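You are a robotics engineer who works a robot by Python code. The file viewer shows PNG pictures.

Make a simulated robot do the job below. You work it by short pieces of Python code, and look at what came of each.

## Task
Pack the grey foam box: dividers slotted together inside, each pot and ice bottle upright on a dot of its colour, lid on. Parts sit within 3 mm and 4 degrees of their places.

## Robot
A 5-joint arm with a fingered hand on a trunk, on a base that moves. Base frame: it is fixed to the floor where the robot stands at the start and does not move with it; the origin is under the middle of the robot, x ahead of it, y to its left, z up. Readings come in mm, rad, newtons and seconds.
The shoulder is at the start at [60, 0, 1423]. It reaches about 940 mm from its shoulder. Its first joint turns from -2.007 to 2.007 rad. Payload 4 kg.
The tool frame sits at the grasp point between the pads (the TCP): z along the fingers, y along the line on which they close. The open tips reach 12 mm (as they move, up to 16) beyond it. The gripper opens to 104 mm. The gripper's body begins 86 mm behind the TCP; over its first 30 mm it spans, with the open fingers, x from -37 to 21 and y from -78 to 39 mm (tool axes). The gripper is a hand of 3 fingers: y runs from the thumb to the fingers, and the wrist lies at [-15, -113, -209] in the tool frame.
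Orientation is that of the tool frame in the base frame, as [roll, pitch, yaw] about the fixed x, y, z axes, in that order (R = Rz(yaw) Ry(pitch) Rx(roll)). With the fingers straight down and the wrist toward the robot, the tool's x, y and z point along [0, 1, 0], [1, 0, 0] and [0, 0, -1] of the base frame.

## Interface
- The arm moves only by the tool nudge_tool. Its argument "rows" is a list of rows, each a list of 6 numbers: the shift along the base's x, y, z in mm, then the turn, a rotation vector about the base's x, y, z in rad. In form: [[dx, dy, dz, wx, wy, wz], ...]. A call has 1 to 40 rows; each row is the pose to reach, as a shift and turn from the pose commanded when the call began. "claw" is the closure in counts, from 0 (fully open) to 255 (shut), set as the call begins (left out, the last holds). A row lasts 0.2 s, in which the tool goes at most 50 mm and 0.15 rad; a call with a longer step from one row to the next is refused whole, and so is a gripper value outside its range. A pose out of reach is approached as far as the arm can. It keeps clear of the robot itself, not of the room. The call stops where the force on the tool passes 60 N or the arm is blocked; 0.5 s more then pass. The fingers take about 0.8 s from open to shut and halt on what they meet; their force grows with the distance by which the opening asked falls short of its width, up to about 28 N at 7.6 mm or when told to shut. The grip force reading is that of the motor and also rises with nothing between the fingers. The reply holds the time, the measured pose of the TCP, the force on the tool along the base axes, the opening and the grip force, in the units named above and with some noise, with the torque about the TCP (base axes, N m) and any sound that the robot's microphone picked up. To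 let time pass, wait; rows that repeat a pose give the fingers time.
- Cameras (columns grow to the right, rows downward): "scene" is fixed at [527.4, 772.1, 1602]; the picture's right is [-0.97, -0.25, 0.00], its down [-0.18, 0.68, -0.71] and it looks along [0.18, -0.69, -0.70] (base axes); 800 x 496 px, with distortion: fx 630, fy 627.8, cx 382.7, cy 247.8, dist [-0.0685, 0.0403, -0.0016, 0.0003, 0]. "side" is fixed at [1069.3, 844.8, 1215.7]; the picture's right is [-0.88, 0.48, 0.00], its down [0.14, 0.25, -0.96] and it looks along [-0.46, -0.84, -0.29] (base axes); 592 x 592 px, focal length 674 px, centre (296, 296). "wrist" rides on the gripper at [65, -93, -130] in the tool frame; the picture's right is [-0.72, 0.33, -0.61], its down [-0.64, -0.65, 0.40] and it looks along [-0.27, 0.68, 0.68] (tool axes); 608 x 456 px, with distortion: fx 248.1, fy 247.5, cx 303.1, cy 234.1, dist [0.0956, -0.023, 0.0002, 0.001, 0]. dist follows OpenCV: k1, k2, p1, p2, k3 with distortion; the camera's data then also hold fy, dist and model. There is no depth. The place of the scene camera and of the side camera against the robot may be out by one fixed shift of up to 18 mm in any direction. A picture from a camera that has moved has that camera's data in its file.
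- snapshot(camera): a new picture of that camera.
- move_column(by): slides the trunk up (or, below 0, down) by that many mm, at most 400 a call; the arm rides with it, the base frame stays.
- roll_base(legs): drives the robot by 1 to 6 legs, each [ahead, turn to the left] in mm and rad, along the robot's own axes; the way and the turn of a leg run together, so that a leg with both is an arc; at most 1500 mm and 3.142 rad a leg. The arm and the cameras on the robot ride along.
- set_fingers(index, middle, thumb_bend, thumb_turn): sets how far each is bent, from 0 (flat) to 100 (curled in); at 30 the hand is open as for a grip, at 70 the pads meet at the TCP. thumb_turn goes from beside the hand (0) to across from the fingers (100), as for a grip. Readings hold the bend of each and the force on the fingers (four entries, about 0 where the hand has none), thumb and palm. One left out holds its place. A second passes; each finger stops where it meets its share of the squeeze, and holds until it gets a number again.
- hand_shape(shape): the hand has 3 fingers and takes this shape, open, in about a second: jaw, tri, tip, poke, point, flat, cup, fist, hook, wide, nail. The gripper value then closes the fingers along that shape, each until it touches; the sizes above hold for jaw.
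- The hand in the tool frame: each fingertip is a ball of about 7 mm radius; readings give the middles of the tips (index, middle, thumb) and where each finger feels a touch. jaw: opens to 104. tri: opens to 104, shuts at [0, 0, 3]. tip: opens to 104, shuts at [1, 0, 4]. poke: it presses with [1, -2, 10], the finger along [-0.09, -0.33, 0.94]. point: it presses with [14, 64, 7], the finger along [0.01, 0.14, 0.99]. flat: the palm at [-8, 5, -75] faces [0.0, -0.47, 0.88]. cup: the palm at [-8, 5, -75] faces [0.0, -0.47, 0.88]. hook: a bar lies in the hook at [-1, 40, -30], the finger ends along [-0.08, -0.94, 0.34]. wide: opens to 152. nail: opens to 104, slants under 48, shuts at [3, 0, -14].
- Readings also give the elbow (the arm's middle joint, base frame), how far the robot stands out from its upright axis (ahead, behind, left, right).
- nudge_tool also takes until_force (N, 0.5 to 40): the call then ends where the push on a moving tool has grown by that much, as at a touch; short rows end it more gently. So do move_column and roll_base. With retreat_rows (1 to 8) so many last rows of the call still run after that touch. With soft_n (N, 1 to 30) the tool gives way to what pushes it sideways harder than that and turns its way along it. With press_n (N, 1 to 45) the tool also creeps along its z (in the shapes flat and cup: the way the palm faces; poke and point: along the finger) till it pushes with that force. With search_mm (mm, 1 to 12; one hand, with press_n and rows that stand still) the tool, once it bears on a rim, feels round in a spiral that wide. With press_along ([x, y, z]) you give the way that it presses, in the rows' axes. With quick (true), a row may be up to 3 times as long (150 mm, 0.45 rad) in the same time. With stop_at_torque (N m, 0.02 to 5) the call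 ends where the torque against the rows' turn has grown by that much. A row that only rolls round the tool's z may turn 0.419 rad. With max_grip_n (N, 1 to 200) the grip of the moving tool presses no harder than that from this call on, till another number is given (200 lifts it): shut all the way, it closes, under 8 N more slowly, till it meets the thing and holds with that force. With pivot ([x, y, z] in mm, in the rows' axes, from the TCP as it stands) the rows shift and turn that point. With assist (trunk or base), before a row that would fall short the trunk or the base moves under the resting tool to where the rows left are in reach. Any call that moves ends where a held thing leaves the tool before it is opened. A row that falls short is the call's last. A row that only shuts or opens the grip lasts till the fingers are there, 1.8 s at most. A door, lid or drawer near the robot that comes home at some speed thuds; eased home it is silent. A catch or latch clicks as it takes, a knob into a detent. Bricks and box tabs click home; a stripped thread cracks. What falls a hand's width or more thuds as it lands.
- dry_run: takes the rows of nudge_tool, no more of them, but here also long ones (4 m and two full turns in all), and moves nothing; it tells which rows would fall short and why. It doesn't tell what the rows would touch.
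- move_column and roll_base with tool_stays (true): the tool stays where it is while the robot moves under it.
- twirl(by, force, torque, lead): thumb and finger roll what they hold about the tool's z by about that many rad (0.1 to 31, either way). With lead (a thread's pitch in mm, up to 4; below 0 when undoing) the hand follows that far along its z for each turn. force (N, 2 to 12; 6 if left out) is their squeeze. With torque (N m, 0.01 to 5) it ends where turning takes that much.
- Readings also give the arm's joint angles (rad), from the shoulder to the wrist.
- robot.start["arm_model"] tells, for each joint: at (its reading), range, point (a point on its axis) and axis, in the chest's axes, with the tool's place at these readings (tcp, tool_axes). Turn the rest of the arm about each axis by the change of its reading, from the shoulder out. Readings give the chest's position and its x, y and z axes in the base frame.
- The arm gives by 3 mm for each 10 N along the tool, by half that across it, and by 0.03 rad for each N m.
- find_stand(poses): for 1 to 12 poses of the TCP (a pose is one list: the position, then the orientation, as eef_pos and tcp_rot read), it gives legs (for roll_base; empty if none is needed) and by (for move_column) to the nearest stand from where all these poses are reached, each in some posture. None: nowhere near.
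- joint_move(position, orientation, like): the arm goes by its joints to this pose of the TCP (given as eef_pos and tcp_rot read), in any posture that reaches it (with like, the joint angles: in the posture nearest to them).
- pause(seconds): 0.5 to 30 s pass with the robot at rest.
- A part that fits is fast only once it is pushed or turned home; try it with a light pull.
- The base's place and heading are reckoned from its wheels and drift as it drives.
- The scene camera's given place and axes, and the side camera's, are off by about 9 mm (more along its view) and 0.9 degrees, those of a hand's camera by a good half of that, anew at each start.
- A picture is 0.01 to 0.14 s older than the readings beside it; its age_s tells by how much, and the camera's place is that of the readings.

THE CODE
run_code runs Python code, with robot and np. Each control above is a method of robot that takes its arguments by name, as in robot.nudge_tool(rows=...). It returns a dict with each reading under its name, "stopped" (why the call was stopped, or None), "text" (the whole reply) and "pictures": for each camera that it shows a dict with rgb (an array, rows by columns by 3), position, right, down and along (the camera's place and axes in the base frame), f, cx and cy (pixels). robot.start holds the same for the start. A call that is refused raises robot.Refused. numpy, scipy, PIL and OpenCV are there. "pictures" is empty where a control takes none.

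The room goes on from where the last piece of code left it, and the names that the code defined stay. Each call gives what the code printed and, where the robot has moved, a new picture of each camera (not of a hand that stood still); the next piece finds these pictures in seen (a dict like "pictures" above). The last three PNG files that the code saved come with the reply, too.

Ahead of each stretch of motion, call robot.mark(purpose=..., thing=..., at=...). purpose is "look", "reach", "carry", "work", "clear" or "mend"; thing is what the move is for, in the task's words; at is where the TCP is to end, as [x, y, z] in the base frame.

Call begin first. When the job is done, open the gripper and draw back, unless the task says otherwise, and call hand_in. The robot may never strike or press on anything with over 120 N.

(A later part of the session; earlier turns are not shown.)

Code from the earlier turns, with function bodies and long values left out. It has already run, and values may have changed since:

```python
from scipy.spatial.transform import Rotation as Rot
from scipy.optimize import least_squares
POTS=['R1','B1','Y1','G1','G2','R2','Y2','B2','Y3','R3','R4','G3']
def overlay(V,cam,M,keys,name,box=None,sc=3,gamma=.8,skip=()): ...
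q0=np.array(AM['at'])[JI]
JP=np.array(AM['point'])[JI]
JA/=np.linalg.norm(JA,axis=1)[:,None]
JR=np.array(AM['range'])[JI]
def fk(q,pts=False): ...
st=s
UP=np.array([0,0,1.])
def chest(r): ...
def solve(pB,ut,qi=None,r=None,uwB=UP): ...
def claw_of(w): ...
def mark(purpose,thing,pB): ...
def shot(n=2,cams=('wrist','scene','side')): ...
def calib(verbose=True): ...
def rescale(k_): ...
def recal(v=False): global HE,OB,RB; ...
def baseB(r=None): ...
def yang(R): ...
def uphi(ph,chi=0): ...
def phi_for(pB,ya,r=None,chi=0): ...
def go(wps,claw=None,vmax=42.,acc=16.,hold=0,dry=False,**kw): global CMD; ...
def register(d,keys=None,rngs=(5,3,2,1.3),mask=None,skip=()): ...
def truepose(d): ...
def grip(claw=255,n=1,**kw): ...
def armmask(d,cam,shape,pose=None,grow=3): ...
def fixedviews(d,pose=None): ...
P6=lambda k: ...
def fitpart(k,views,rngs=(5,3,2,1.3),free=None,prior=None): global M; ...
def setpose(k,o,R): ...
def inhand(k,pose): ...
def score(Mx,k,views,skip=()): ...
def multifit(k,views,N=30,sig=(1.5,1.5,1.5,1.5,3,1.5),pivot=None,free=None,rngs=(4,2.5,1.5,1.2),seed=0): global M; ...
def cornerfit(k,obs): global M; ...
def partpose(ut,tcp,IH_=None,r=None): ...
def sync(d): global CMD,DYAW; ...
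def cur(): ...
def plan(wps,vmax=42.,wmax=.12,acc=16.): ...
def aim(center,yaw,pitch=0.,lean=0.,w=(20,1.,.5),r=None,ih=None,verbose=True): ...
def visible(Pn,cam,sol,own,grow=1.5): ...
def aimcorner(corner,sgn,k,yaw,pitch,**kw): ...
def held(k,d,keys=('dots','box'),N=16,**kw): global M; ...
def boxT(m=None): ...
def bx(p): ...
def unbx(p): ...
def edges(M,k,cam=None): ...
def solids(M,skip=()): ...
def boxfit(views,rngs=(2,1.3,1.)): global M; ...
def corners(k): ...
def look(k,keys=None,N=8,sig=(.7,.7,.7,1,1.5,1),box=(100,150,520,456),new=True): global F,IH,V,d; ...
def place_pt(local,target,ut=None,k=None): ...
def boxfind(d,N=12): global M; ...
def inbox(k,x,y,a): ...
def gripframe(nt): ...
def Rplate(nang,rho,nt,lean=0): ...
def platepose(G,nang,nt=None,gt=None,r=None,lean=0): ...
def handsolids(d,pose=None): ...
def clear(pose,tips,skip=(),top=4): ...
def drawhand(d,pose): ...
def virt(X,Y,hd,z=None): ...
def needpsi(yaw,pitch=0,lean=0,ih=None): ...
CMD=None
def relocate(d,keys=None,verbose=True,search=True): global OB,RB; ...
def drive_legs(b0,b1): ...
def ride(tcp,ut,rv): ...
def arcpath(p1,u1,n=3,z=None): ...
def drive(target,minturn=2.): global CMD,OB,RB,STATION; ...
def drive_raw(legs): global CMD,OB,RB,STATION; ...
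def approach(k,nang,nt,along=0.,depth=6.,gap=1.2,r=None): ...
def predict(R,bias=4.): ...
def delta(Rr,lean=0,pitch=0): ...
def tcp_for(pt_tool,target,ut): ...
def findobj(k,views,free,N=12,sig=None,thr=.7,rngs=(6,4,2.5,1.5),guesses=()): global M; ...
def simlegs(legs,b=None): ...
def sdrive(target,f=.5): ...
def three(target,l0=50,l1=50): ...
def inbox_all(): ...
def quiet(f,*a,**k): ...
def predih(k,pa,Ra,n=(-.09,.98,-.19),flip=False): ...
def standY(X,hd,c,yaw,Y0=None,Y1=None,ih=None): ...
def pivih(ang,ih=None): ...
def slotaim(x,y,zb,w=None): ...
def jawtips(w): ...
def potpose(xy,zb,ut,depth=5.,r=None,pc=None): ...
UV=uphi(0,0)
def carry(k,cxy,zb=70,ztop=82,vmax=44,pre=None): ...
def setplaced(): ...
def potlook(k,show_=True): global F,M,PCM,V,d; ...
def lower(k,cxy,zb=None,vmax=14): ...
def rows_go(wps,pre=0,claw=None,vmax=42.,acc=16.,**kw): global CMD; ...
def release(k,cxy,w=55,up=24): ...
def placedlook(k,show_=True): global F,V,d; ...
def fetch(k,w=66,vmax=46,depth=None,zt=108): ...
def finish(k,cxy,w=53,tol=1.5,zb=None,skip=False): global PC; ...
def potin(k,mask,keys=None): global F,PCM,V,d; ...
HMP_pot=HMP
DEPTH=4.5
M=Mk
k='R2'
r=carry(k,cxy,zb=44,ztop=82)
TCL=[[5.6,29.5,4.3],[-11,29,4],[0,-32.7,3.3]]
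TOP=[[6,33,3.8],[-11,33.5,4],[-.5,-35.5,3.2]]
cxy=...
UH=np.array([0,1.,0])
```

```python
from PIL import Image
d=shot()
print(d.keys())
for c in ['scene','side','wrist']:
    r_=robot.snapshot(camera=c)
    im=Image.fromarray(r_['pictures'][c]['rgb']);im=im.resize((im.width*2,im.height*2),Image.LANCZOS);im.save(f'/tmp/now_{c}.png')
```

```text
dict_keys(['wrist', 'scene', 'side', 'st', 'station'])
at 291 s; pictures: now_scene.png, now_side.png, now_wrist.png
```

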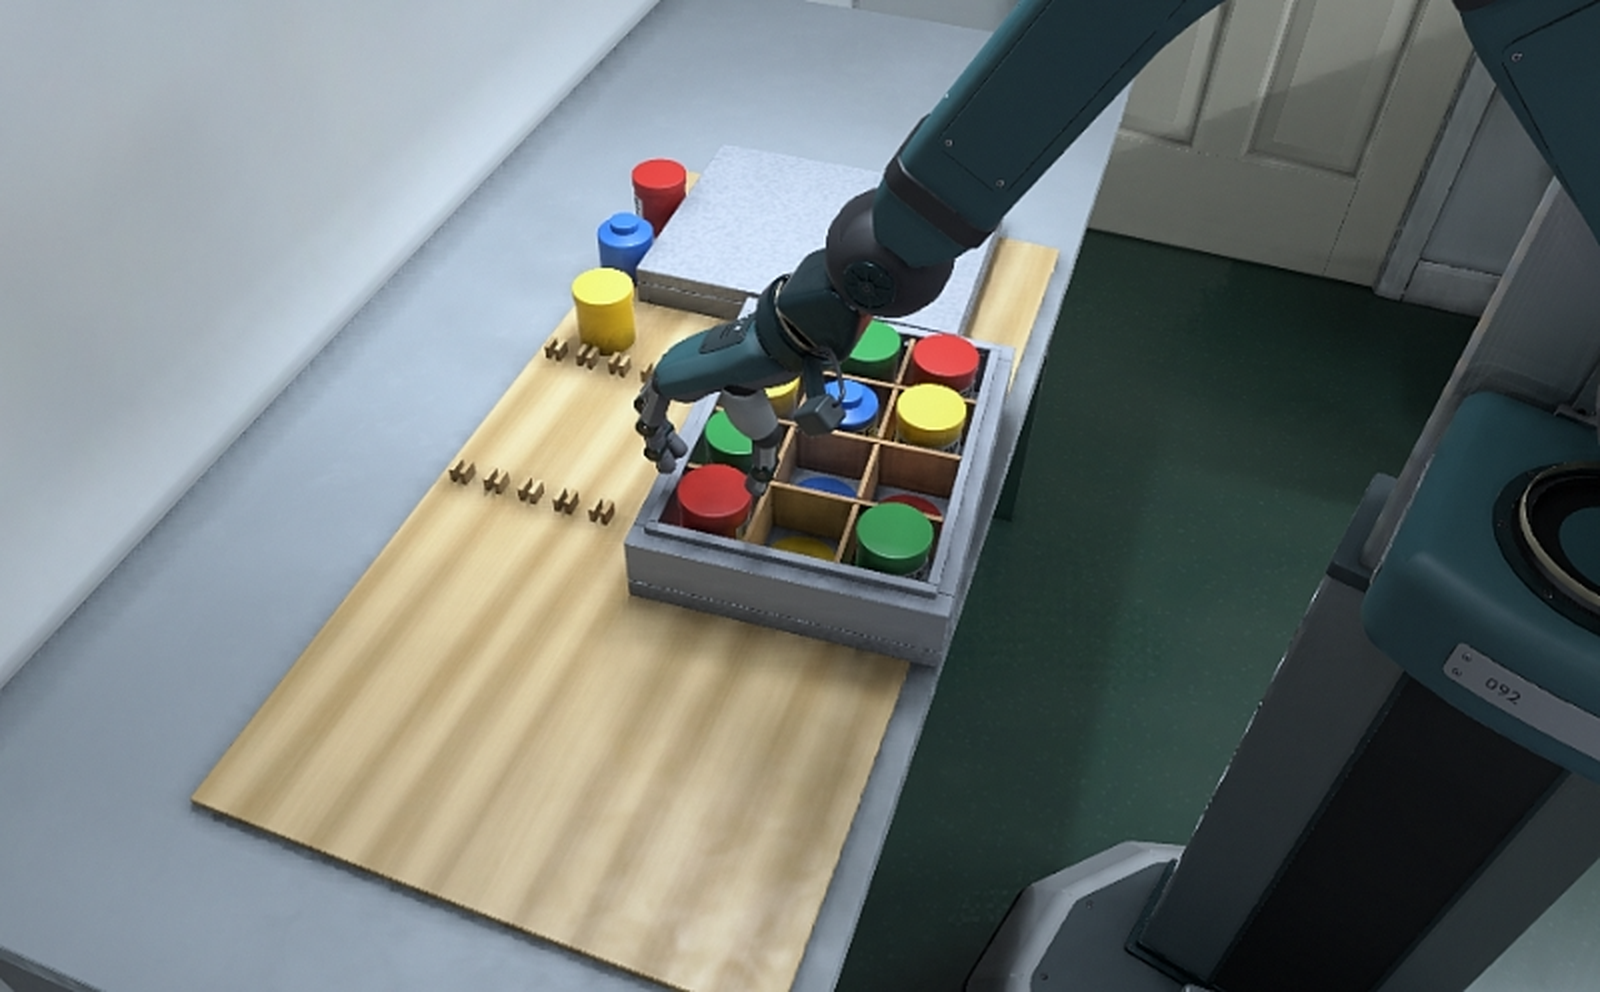

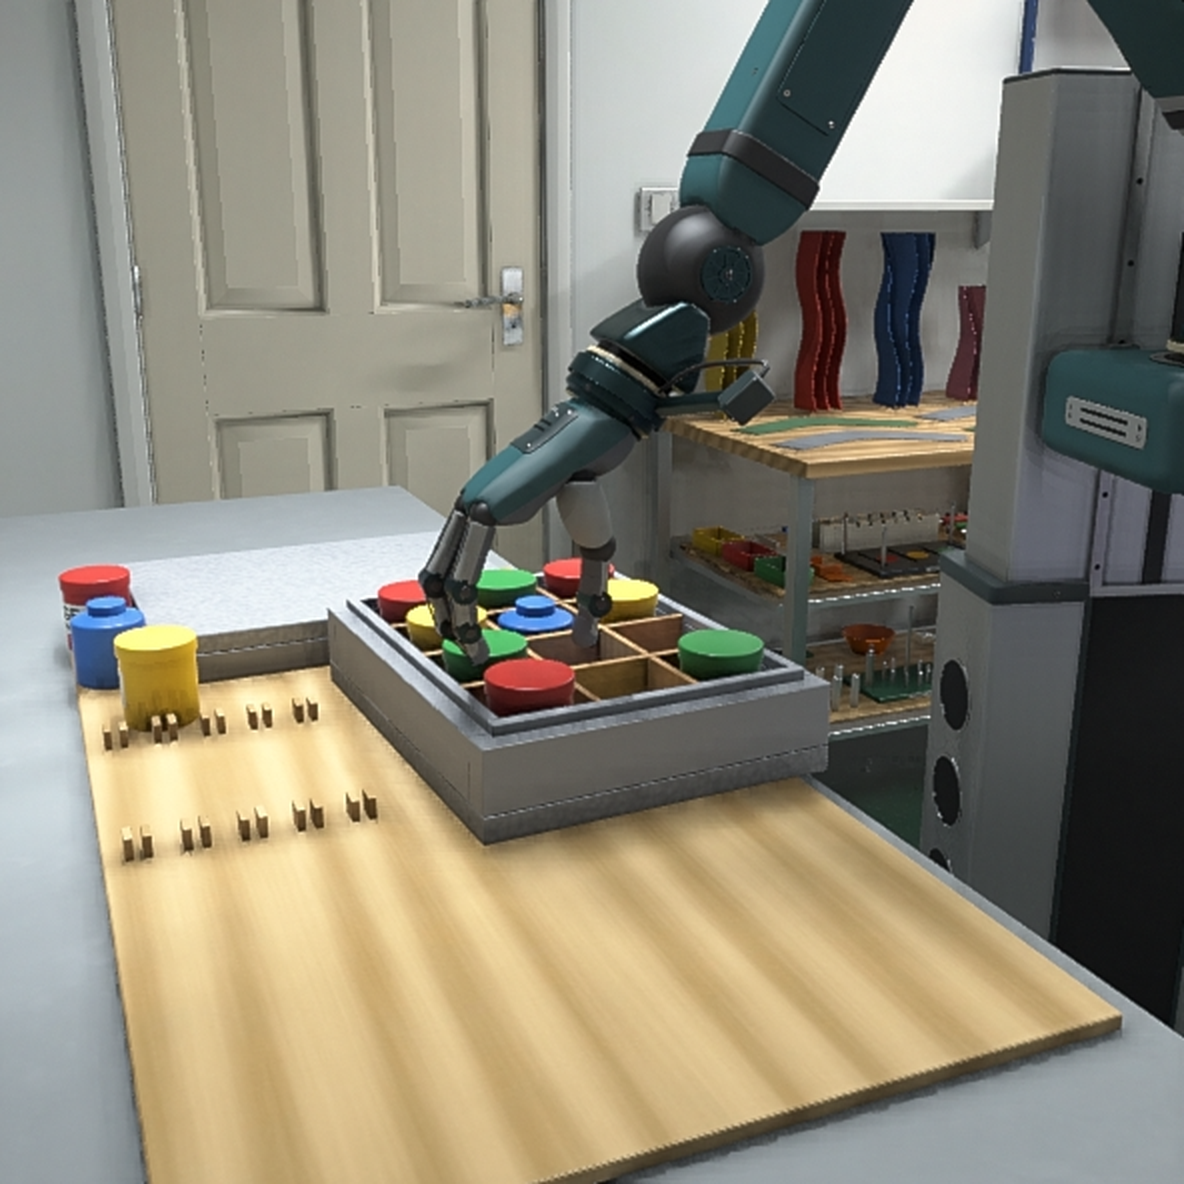

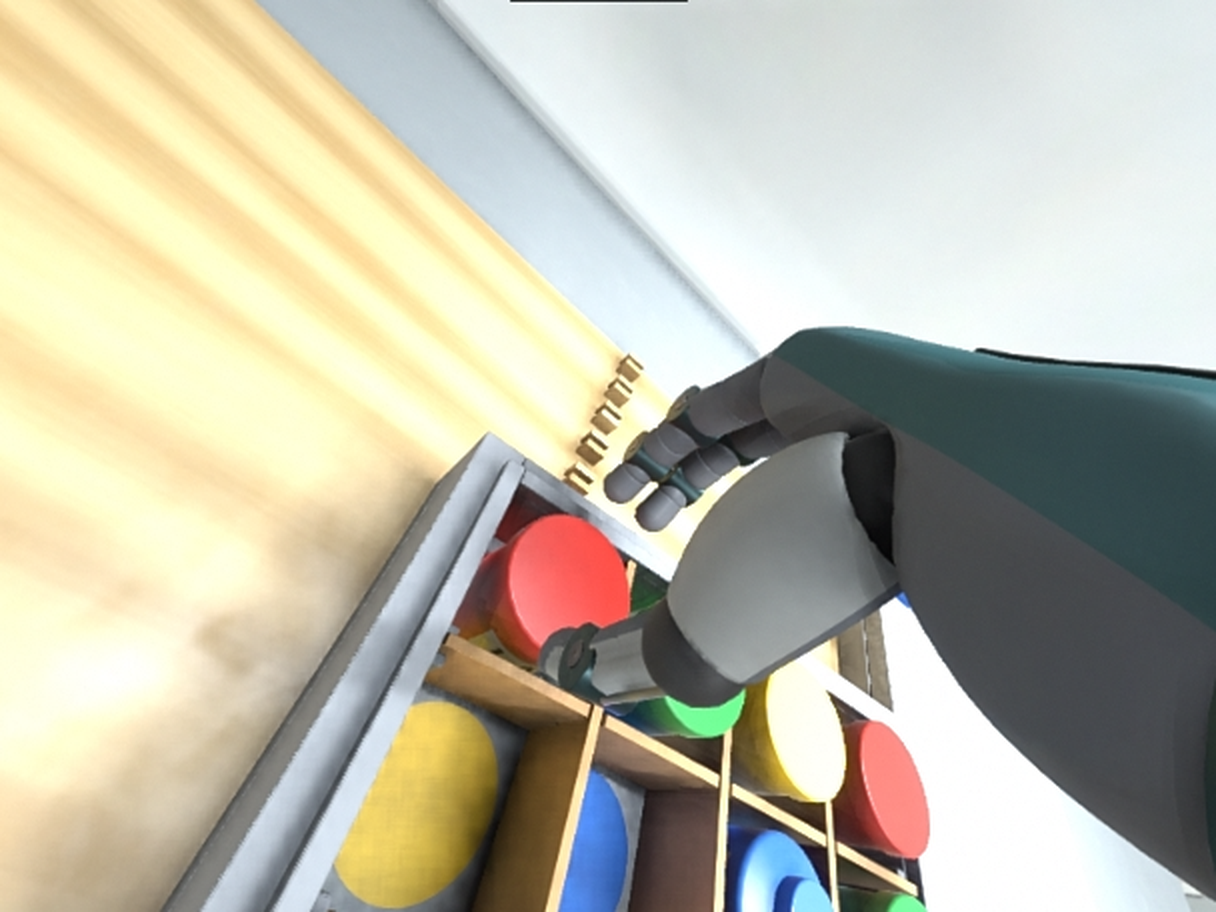

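```python
CELL={'Y1':(0,102),'R1':(-68,34),'B1':(0,34)}
Msave=dict(M)
for Yb in(-250,-300,-350,-400,-450):
  for ph in (0,-6):
    rv=virt(-503,Yb,85);ut=uphi(ph,0);print('--- Y',Yb,'ph',ph)
    for k in['Y1','R1','B1']:
        t,Rb,q,e=potpose(np.array([M[k+'_x'],M[k+'_y']]),0,ut,depth=5.,r=rv)
        t2,Rb2,q2,e2=potpose(bx((*CELL[k],0)),M['zf'],ut,depth=5.,r=rv)
        t3,Rb3,q3,e3=potpose(bx((*CELL[k],0)),88,ut,depth=5.,r=rv)
        print(k,'pick e %.1f q3 %.2f q1 %.2f'%(e,q[2],q[0]),'| place e %.1f/%.1f q3 %.2f yaw in box %.1f'%(e2,e3,q2[2],np.degrees(np.arctan2(Rb2[1,1],Rb2[0,1])-M['box_a'])),clear((t2,Rb2),jawtips(53),skip=(k,),top=3))
```

```text
--- Y -250 ph 0
Y1 pick e 0.0 q3 1.08 q1 1.41 | place e 0.0/0.0 q3 1.99 yaw in box 25.2 [('R2', (-4.8, 18)), ('L1', (0.2, 16)), ('L2', (0.6, 32))]
R1 pick e 0.0 q3 0.79 q1 1.66 | place e 0.0/0.0 q3 2.30 yaw in box 21.1 [('box', (-0.7, 32)), ('L2', (0.2, 16)), ('S1', (7.9, 0))]
B1 pick e 0.0 q3 0.91 q1 1.55 | place e 0.0/0.0 q3 2.08 yaw in box 18.4 [('G2', (-4.8, 17)), ('L1', (0.2, 16)), ('L2', (0.5, 32))]
--- Y -250 ph -6
Y1 pick e 0.0 q3 1.08 q1 1.40 | place e 0.0/0.0 q3 1.99 yaw in box 33.7 [('R2', (-1.1, 18)), ('L2', (0.8, 32)), ('L1', (1.2, 16))]
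R1 pick e 0.0 q3 0.79 q1 1.65 | place e 0.0/0.0 q3 2.30 yaw in box 29.8 [('box', (-0.6, 32)), ('L2', (1.2, 16)), ('S1', (4.1, 0))]
B1 pick e 0.0 q3 0.91 q1 1.54 | place e 0.0/0.0 q3 2.08 yaw in box 27.0 [('G2', (-3.0, 18)), ('L2', (0.4, 32)), ('L1', (1.2, 16))]
--- Y -300 ph 0
Y1 pick e 0.0 q3 1.04 q1 1.35 | place e 0.0/0.0 q3 1.89 yaw in box 29.5 [('R2', (-4.0, 18)), ('L1', (0.2, 16)), ('L2', (0.7, 32))]
R1 pick e 0.0 q3 0.85 q1 1.60 | place e 0.0/0.0 q3 2.22 yaw in box 26.4 [('box', (-0.6, 32)), ('L2', (0.2, 16)), ('S1', (5.8, 0))]
B1 pick e 0.0 q3 0.91 q1 1.48 | place e 0.0/0.0 q3 2.00 yaw in box 23.3 [('G2', (-4.7, 18)), ('L1', (0.2, 16)), ('L2', (0.5, 32))]
--- Y -300 ph -6
Y1 pick e 0.0 q3 1.04 q1 1.34 | place e 0.0/0.0 q3 1.89 yaw in box 38.1 [('box', (0.5, 0)), ('R2', (1.1, 18)), ('L1', (1.2, 16))]
R1 pick e 0.0 q3 0.85 q1 1.59 | place e 0.0/0.0 q3 2.22 yaw in box 35.1 [('box', (-0.1, 32)), ('L2', (1.2, 16)), ('S1', (2.5, 0))]
B1 pick e 0.0 q3 0.91 q1 1.48 | place e 0.0/0.0 q3 2.00 yaw in box 31.9 [('G2', (-1.4, 18)), ('L2', (0.6, 32)), ('L1', (1.2, 16))]
--- Y -350 ph 0
Y1 pick e 0.0 q3 0.97 q1 1.28 | place e 0.0/0.0 q3 1.77 yaw in box 33.4 [('R2', (-2.4, 18)), ('L1', (0.2, 16)), ('L2', (1.0, 32))]
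R1 pick e 0.0 q3 0.88 q1 1.53 | place e 0.0/0.0 q3 2.12 yaw in box 31.3 [('box', (-0.3, 32)), ('L2', (0.2, 16)), ('S1', (4.2, 0))]
B1 pick e 0.0 q3 0.89 q1 1.42 | place e 0.0/0.0 q3 1.91 yaw in box 27.7 [('G2', (-4.0, 18)), ('L1', (0.2, 16)), ('L2', (0.6, 32))]
--- Y -350 ph -6
Y1 pick e 0.0 q3 0.97 q1 1.27 | place e 0.0/0.0 q3 1.77 yaw in box 42.0 [('box', (-0.3, 0)), ('L1', (1.2, 16)), ('L2', (2.0, 32))]
R1 pick e 0.0 q3 0.88 q1 1.53 | place e 0.0/0.0 q3 2.12 yaw in box 39.9 [('box', (0.7, 32)), ('L2', (1.2, 16)), ('S1', (1.4, 0))]
B1 pick e 0.0 q3 0.89 q1 1.41 | place e 0.0/0.0 q3 1.91 yaw in box 36.3 [('G2', (0.7, 18)), ('L2', (1.1, 32)), ('L1', (1.2, 16))]
--- Y -400 ph 0
Y1 pick e 0.0 q3 0.87 q1 1.22 | place e 0.0/0.0 q3 1.63 yaw in box 37.0 [('R2', (-0.6, 18)), ('L1', (0.2, 16)), ('box', (1.4, 0))]
R1 pick e 0.0 q3 0.88 q1 1.47 | place e 0.0/0.0 q3 2.01 yaw in box 35.6 [('box', (0.1, 32)), ('L2', (0.2, 16)), ('S1', (3.0, 0))]
B1 pick e 0.0 q3 0.84 q1 1.35 | place e 0.0/0.0 q3 1.80 yaw in box 31.8 [('G2', (-2.6, 18)), ('L1', (0.2, 16)), ('L2', (0.8, 32))]
--- Y -400 ph -6
Y1 pick e 0.0 q3 0.87 q1 1.21 | place e 0.0/0.0 q3 1.63 yaw in box 45.5 [('box', (-0.8, 0)), ('L1', (1.3, 16)), ('L2', (2.8, 32))]
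R1 pick e 0.0 q3 0.88 q1 1.46 | place e 0.0/0.0 q3 2.01 yaw in box 44.2 [('S1', (0.7, 0)), ('L2', (1.3, 16)), ('box', (1.7, 32))]
B1 pick e 0.0 q3 0.84 q1 1.35 | place e 0.0/0.0 q3 1.80 yaw in box 40.4 [('L1', (1.2, 16)), ('S1', (1.3, 0)), ('L2', (1.7, 32))]
--- Y -450 ph 0
Y1 pick e 0.0 q3 0.71 q1 1.16 | place e 0.0/0.0 q3 1.47 yaw in box 40.2 [('L1', (0.2, 16)), ('box', (0.8, 0)), ('R2', (1.3, 20))]
R1 pick e 0.0 q3 0.85 q1 1.40 | place e 0.0/0.0 q3 1.88 yaw in box 39.4 [('L2', (0.2, 16)), ('box', (0.8, 32)), ('S1', (2.2, 0))]
B1 pick e 0.0 q3 0.75 q1 1.29 | place e 0.0/0.0 q3 1.67 yaw in box 35.5 [('G2', (-0.8, 18)), ('L1', (0.2, 16)), ('L2', (1.2, 32))]
--- Y -450 ph -6
Y1 pick e 0.0 q3 0.71 q1 1.15 | place e 0.0/0.0 q3 1.47 yaw in box 48.7 [('box', (-1.1, 0)), ('L1', (1.5, 16)), ('S1', (3.0, 32))]
R1 pick e 0.0 q3 0.85 q1 1.40 | place e 0.0/0.0 q3 1.88 yaw in box 48.0 [('S1', (0.3, 0)), ('L2', (1.5, 16)), ('box', (2.7, 32))]
B1 pick e 0.0 q3 0.75 q1 1.28 | place e 0.0/0.0 q3 1.67 yaw in box 44.0 [('S1', (0.7, 0)), ('L1', (1.3, 16)), ('L2', (2.4, 32))]
at 291 s; pictures: none, as the robot has not moved
```

```python
print(JR,JP,JA,q0)
c_,Rc_=chest(st)
def dryq(q):
    p,R=fk(q);p=c_+Rc_@p;R=Rc_@R
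    row=np.r_[p-CMD[0],Rot.from_matrix(R@CMD[1].T).as_rotvec()]
    r=robot.dry_run(rows=[[float(x) for x in row]]);return r['text']
def optB(dist,z,roll,q1=1.6,pitch=0.):
    # chest frame solve: TCP at distance dist from the shoulder axis, z below the shoulder, tool z pitched
    def f(x):
        p,R=fk(np.r_[q1,x,roll]);return [np.hypot(p[0]-60,p[1])-dist,p[2]-z,300*(R[2,2]-np.sin(np.radians(pitch)))]
    o=least_squares(f,[1.2,2.,-.5],bounds=(JR[1:4,0],JR[1:4,1]));q=np.r_[q1,o.x,roll];return q,np.linalg.norm(o.fun)
for roll in(2.95,-2.95):
  for dist in(300,340,380,420,500,570):
    q,e=optB(dist,20-348,roll);p,R=fk(q);az=np.degrees(np.arctan2(p[1],p[0]-60));hz=np.degrees(np.arctan2(R[1,2],R[0,2]))
    print(roll,dist,q,'e %.1f'%e,'head-az %.1f'%(hz-az),'up in tool',R[2])
```

```text
[[-1.95  1.95]
 [-0.31  2.71]
 [ 0.03  2.57]
 [-2.01  2.01]
 [-3.    3.  ]] [[  60.    -0.2  -99.9]
 [  60.    -0.2    0.1]
 [ 176.1   88.1 -308.6]
 [ 102.4   32.1 -653. ]
 [ 158.    74.4 -648. ]] [[ 0.    0.   -1.  ]
 [-0.61  0.8   0.  ]
 [-0.61  0.8   0.  ]
 [-0.61  0.8   0.  ]
 [ 0.79  0.6   0.07]] [-0.65  2.59  0.92 -2.01  0.1 ]
2.95 300 [ 1.6   1.46  2.57 -1.86  2.95] e 29.7 head-az 8.1 up in tool [ 0.16 -0.99  0.05]
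2.95 340 [ 1.6   1.29  2.57 -1.67  2.95] e 14.8 head-az 7.9 up in tool [ 0.16 -0.99  0.02]
2.95 380 [ 1.6   1.16  2.55 -1.5   2.95] e 0.0 head-az 7.8 up in tool [ 0.15 -0.99  0.  ]
2.95 420 [ 1.6   1.1   2.46 -1.36  2.95] e 0.0 head-az 7.7 up in tool [ 0.15 -0.99  0.  ]
2.95 500 [ 1.6   1.05  2.27 -1.11  2.95] e 0.0 head-az 7.5 up in tool [ 0.15 -0.99 -0.  ]
2.95 570 [ 1.6   1.05  2.07 -0.91  2.95] e 0.0 head-az 7.4 up in tool [ 0.15 -0.99  0.  ]
-2.95 300 [ 1.6   1.44  2.57 -1.85 -2.95] e 32.8 head-az -2.6 up in tool [-0.16 -0.99  0.05]
-2.95 340 [ 1.6   1.27  2.57 -1.65 -2.95] e 17.2 head-az -3.0 up in tool [-0.16 -0.99  0.02]
-2.95 380 [ 1.6   1.14  2.55 -1.48 -2.95] e 0.0 head-az -3.3 up in tool [-0.15 -0.99  0.  ]
-2.95 420 [ 1.6   1.08  2.47 -1.34 -2.95] e 0.0 head-az -3.6 up in tool [-0.15 -0.99 -0.  ]
-2.95 500 [ 1.6   1.03  2.27 -1.09 -2.95] e 0.0 head-az -4.1 up in tool [-0.15 -0.99 -0.  ]
-2.95 570 [ 1.6   1.04  2.07 -0.9  -2.95] e 0.0 head-az -4.4 up in tool [-0.15 -0.99  0.  ]
at 291 s; pictures: none, as the robot has not moved
```

```python
L=lambda x:[[-60.,x[0]],[x[1],0.]]
o=least_squares(lambda x:simlegs(L(x))[-1,:2]-[-503,-395],[.3,-380],x_scale=[.1,100]);legs=L(o.x);s=simlegs(legs);print(s[[0,4,9,14,19]])
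rv=virt(*s[-1,:3]);UV=uphi(-3,0)
t,Rb,q,e=potpose(np.array([M['Y1_x'],M['Y1_y']]),0,UV,depth=5.6,r=rv);print(t,q,e)
u=np.r_[(t-baseB(rv)[2])[:2],0];u/=np.linalg.norm(u)
pr,_=ride(t-u*85+[0,0,68],UV,rv);print(pr,cur()[0])
mark('reach','yellow pot',t)
p,R=cur()
go([(p+[14,0,14],None),(pr,UV)],claw=claw_of(66),vmax=44,acc=12)
r=drive_raw(legs);print(r['stopped'])
d=shot();V=relocate(d,['dots','box','lid','board']+POTS);sync(d)
overlay(V,V.cam,M,['box','lid','board']+POTS,'a.png',(0,0,608,456),2)
```

```text
[[-517.09   45.26   76.94   22.  ]
 [-521.06   21.61   83.99   37.85]
 [-521.9    -8.35   92.8    46.08]
 [-512.45 -201.68   92.8    39.29]
 [-503.   -395.     92.8    32.5 ]]
[ 240.77 -122.47   58.69] [ 1.36  1.28  0.8   0.41 -0.09] 1.660211307554341e-13
ride q [ 1.36  0.87  1.4   0.22 -0.09] e 0.0
[191.31  88.13 127.31] [ 43.27  94.9  103.44]
t 293.2 stop: None | B [190.11  89.85 128.38] yang 0.98 up_t [-0.05 -0.01 -1.  ] F [0.4, 0.1, 0.6] open 65.6 gf 0.2 ff [0.1, 0.0, 0.1, 0.0, 0.0, 0.0]
   err [-1.2   1.73  1.08] [ 5.06  9.64 -4.83]
legs [(-60, np.float64(17.6)), (-387, np.float64(0.0))]
t 296.5 stop: None | B [ 157.16 -173.63  127.37] yang 17.71 up_t [-0.05 -0.01 -1.  ] F [-0.4, -0.5, -0.8] open 65.6 gf 0.0 ff [0.0, 0.0, 0.0, 0.0, 0.0, 0.0]
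odo base [-509.94 -408.17] 91.48741026417149 expected -502.9814284081174 -394.9994733347466 92.80083427770325
None
relocate score 0.79 n 373 tries 47 shift [ -2.47 -17.41   1.32] rot [ 0.08 -0.11 -0.8 ] base [-509.22 -403.16] hd 92.0
true [ 155.73 -162.61  128.69] dyaw 0.44
at 296 s; pictures: scene, wrist, side, a.png
```

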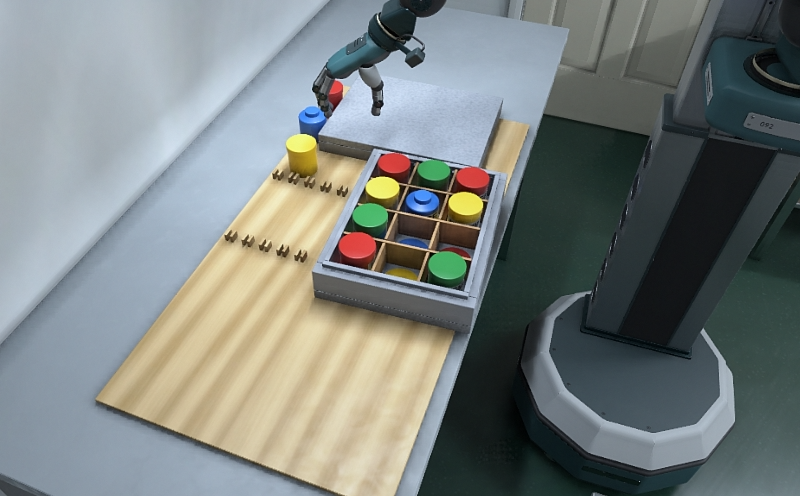

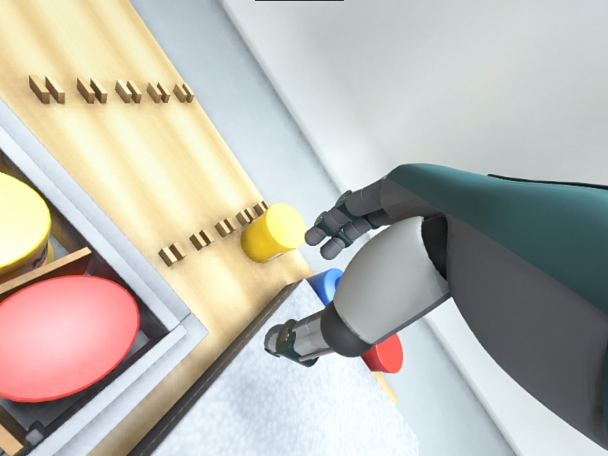

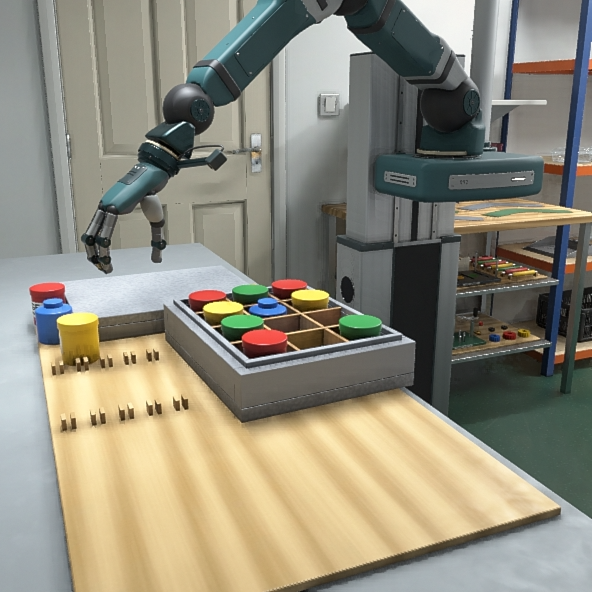

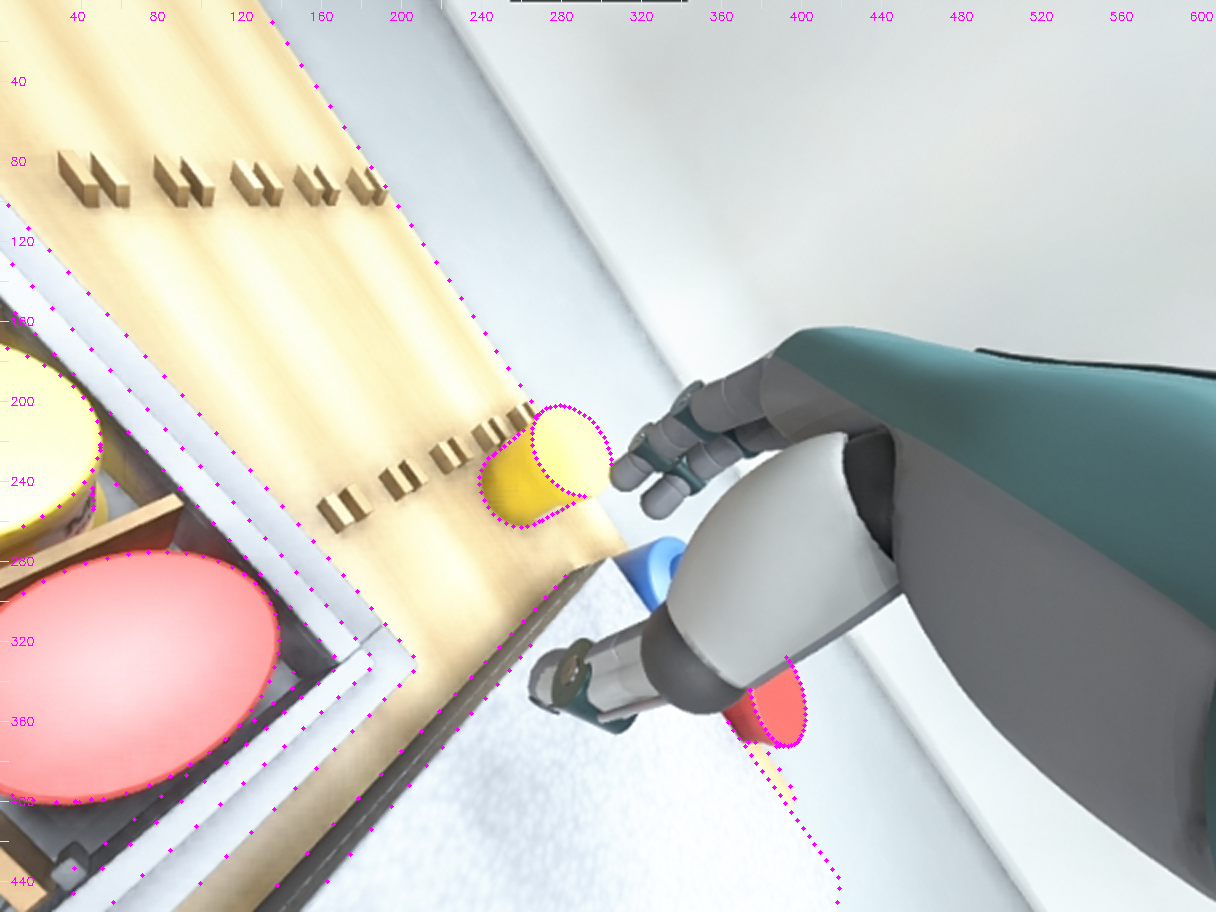

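```python
for ph in(-1,-2,-3,-4):
    ut=uphi(ph,0);t2,Rb2,q2,e2=potpose(bx((0,102,0)),M['zf'],ut,depth=DEPTH)
    print(ph,'yaw %.1f'%np.degrees(np.arctan2(Rb2[1,1],Rb2[0,1])-M['box_a']),clear((t2,Rb2),jawtips(53),skip=('Y1',),top=5))
UV=uphi(-2.5,0)
F=fixedviews(d,truepose(d))
for k in['Y1','R1','B1']:
    print(k,M[k+'_x'],M[k+'_y']);findobj(k,[V]+F,[k+'_x',k+'_y'],sig=[1.5,1.5],guesses=[(0,0)],rngs=(3,2,1.5,1.2),thr=.75);print(M[k+'_x'],M[k+'_y'])
```

```text
-1 yaw 38.2 [('R2', (0.4, 18)), ('L1', (0.9, 16)), ('box', (1.5, 0)), ('L2', (1.9, 32)), ('S1', (6.8, 32))]
-2 yaw 39.6 [('box', (1.1, 0)), ('L1', (1.1, 16)), ('R2', (1.4, 18)), ('L2', (2.1, 32)), ('S1', (6.3, 32))]
-3 yaw 41.1 [('box', (0.7, 0)), ('L1', (1.2, 16)), ('L2', (2.3, 32)), ('R2', (2.5, 18)), ('S1', (5.8, 32))]
-4 yaw 42.5 [('box', (0.3, 0)), ('L1', (1.4, 16)), ('L2', (2.6, 32)), ('R2', (3.5, 18)), ('S1', (5.3, 32))]
Y1 240.78024484331107 -124.3412946784594
Y1 score 0.82 n 246 [ 241.05 -124.44]
241.051293806083 -124.4351609803669
R1 269.6356675228279 -315.2218270139122
R1 score 0.85 n 120 [ 269.85 -315.3 ]
269.84670027285443 -315.30254303217185
B1 266.2857093489878 -227.02918525382273
B1 score 0.85 n 73 [ 266.77 -226.79]
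266.7689070816786 -226.79150418470374
at 296 s; pictures: none, as the robot has not moved
```

```python
UV=uphi(-3,0);PC=np.array([-1.6,-.6,3.4]);DEPTH=4.5;HMP=HMP_pot
r=fetch('Y1',zt=118,depth=5.6)
assert 43<r['opening']<50 if 'opening' in r else True
print({k:v for k,v in r.items() if k in('opening','gripper_opening','grip force')})
```

```text
t 298.3 stop: None | B [ 237.79 -120.01   58.25] yang 19.56 up_t [-0.05 -0.01 -1.  ] F [-0.2, 0.3, 0.0] open 65.6 gf 0.1 ff [0.0, 0.0, 0.0, 0.1, 0.0, 0.0]
   err [-3.22  2.55 -0.44] [-1.61  4.34  0.56]
t 299.8 stop: None | B [ 238.09 -119.96   57.95] yang 19.56 up_t [-0.05 -0.01 -1.  ] F [0.5, 0.9, 0.4] open 45.6 gf 11.7 ff [7.1, 4.5, 0.0, 0.0, 11.1, 0.0]
[[5.8, 29.4, 3.5], [-10.4, 30.1, 4.1], [0.3, -32.5, 3.5]] [[4.0, 25.1, 4.9], [-10.2, 25.7, 3.3], [-1.3, -27.8, 3.6]]
{'opening': 45.6}
at 300 s; pictures: scene, wrist, side
```

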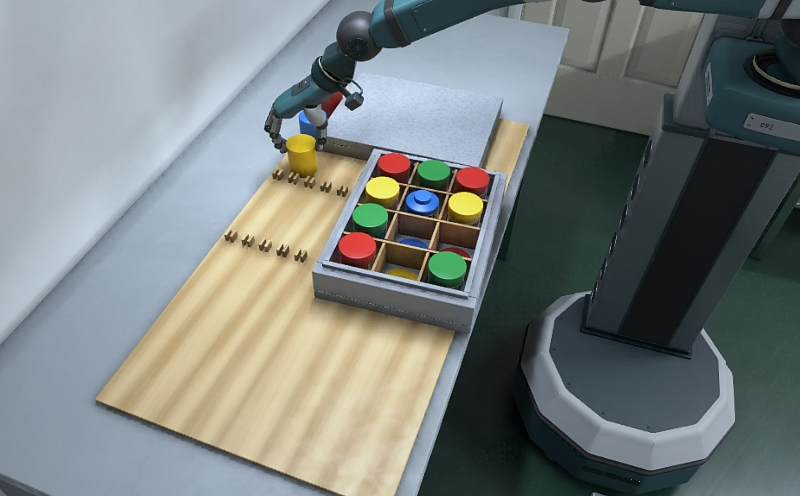

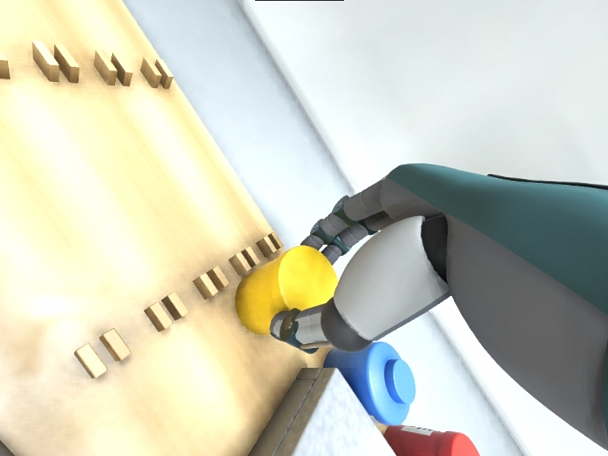

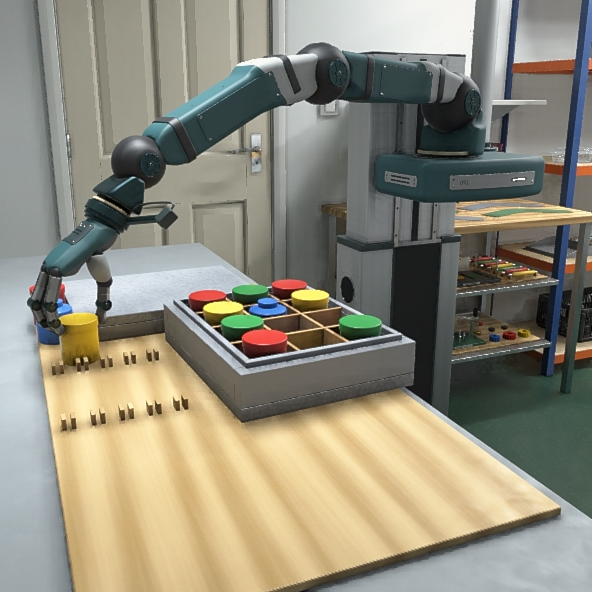

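```python
carry('Y1',(0,102),zb=68,ztop=91)
potlook('Y1')
```

```text
t 303.0 stop: None | B [-24.16  93.06 127.46] yang 44.73 up_t [-0.06  0.   -1.  ] F [-0.5, -0.5, -0.9] open 45.5 gf 11.6 ff [6.8, 4.2, 0.0, 0.0, 11.2, 0.1]
   err [-0.06  2.81 -0.34] [-1.55 -3.32  5.68]
n 419 med|r| 0.235
pnp-odo [ 1.31 -2.4  -0.32] [ 4.28 -0.41  2.96] sd [0.09 0.07 0.09 0.25 0.42 0.25]
true [-22.85  91.53 127.26] dyaw 0.46
Y1 score 0.74 n 131 [-20.94  88.81  69.41]
pot in box [  2.26 102.01  69.41] in hand [-3.2  -0.57  1.54] box -16.1 -13.1 4.01
at 303 s; pictures: scene, wrist, side, a.png
```

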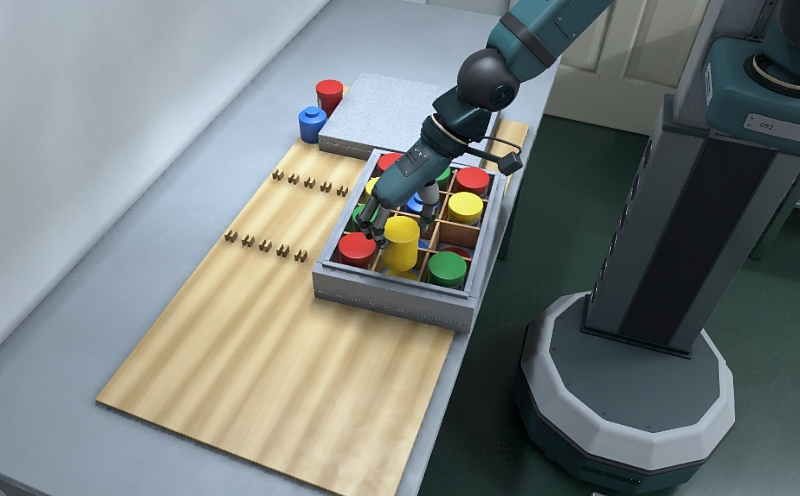

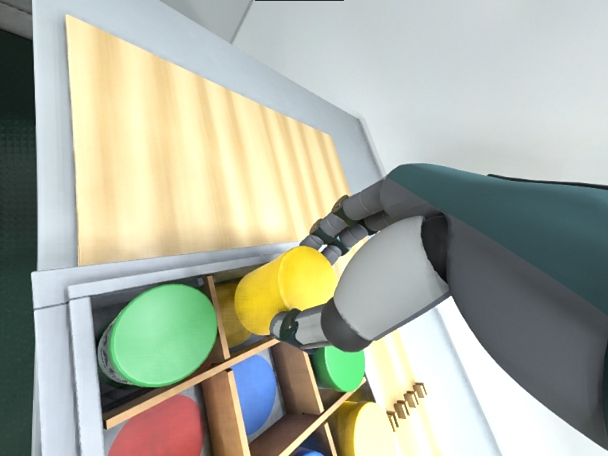

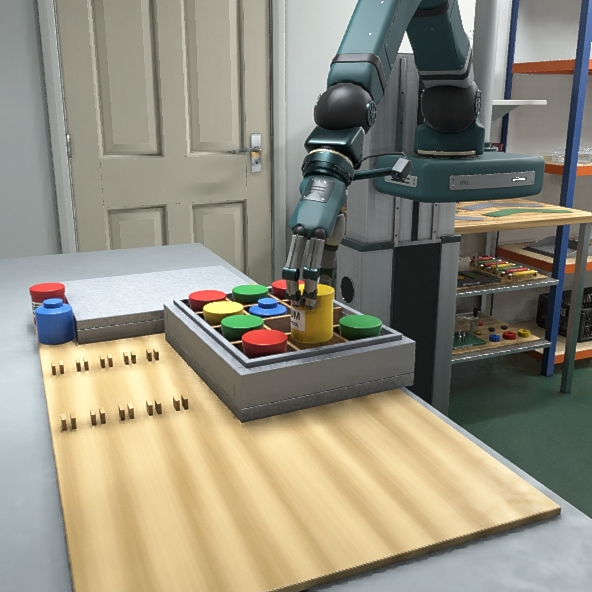

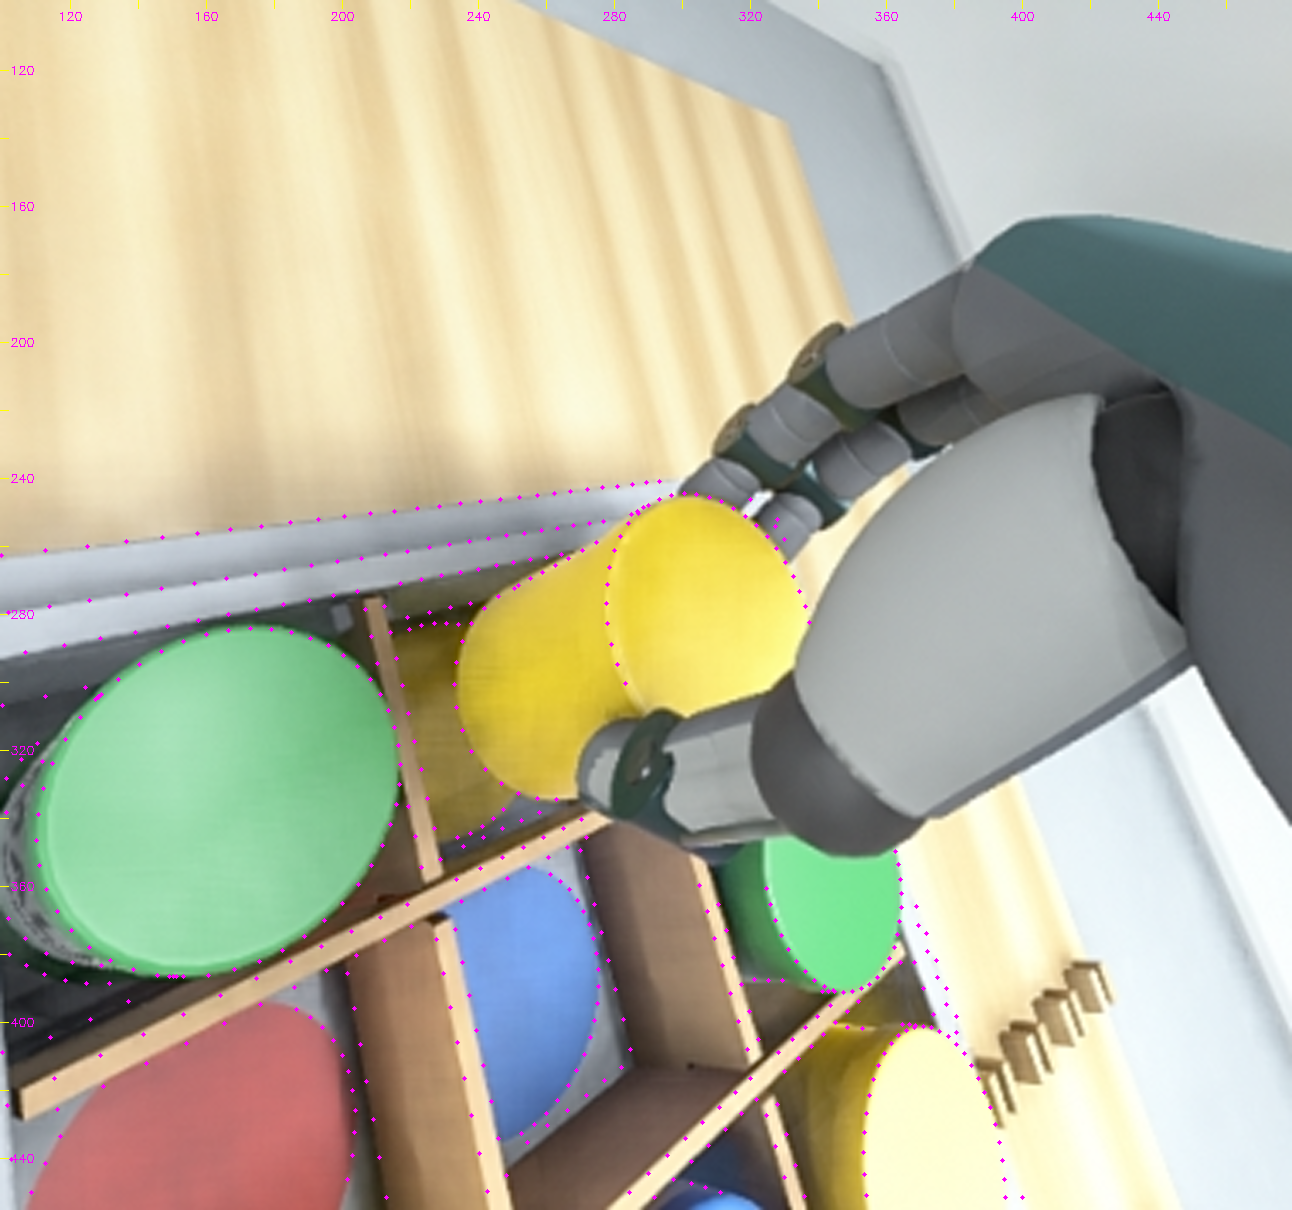

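```python
p,R=cur()
for zb in(1,1.5,2):
  for w in(45.6,52):
    t,Rb,q,e=potpose(bx((0,102,0)),M['zf']+zb,R.T@UP,depth=DEPTH,pc=PCM)
    print(zb,w,t,clear((t,Rb),jawtips(w),skip=('Y1',),top=5))
```

```text
1 45.6 [-25.12  91.37  76.62] [('box', (0.7, 0)), ('L1', (1.2, 16)), ('L2', (2.3, 32)), ('R2', (3.5, 20)), ('S1', (8.0, 32))]
1 52 [-25.12  91.37  76.62] [('box', (-0.4, 0)), ('L1', (0.6, 16)), ('L2', (1.0, 32)), ('R2', (3.5, 20)), ('S1', (6.3, 32))]
1.5 45.6 [-25.12  91.37  77.12] [('box', (1.0, 0)), ('L1', (1.7, 16)), ('L2', (2.7, 32)), ('R2', (3.8, 20)), ('S1', (8.2, 32))]
1.5 52 [-25.12  91.37  77.12] [('box', (0.1, 0)), ('L1', (1.1, 16)), ('L2', (1.5, 32)), ('R2', (3.8, 20)), ('S1', (6.5, 32))]
2 45.6 [-25.12  91.37  77.62] [('box', (1.4, 0)), ('L1', (2.1, 16)), ('L2', (3.0, 32)), ('R2', (4.1, 20)), ('S1', (8.5, 32))]
2 52 [-25.12  91.37  77.62] [('box', (0.5, 0)), ('L1', (1.5, 16)), ('L2', (1.9, 32)), ('R2', (4.0, 18)), ('S1', (6.8, 32))]
at 303 s; pictures: none, as the robot has not moved
```

```python
ok=finish('Y1',(0,102),w=52,zb=M['zf']+1.3)
```

```text
t 304.5 stop: None | B [-26.92  92.85  77.66] yang 44.72 up_t [-0.05  0.   -1.  ] F [0.1, -1.1, 1.0] open 45.5 gf 11.9 ff [9.1, 4.1, 0.1, 0.0, 11.7, 0.0]
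   err [-1.8   1.48  0.73] [-3.69  2.67  2.93]
n 340 med|r| 0.214
pnp-odo [ 0.8  -2.08  0.12] [ 4.87 -0.94  2.61] sd [0.06 0.05 0.08 0.23 0.38 0.27]
true [-26.05  91.68  77.97] dyaw 0.40
Y1 score 0.83 n 61 [-24.45  88.49  20.31]
pot in box [ -1.28 101.8   20.31] in hand [-3.33 -1.12  1.34] box -16.1 -13.0 4.00
t 306.5 stop: None | B [-28.19  91.91 101.06] yang 44.72 up_t [-0.05  0.   -1.  ] F [-1.0, 1.1, 0.4] open 52.6 gf 0.0 ff [0.1, 0.0, 0.0, 0.0, 0.0, 0.0]
n 399 med|r| 0.208
pnp-odo [ 1.42 -2.52 -0.46] [ 4.46 -0.5   2.77] sd [0.07 0.06 0.08 0.24 0.41 0.25]
true [-26.76  90.27 100.73] dyaw 0.46
Y1 score 0.87 n 110 [-25.55  88.21]
PLACED Y1 [ -2.39 101.7   17.77] box -16.1 -13.1 4.00
at 307 s; pictures: scene, wrist, side, a.png
```

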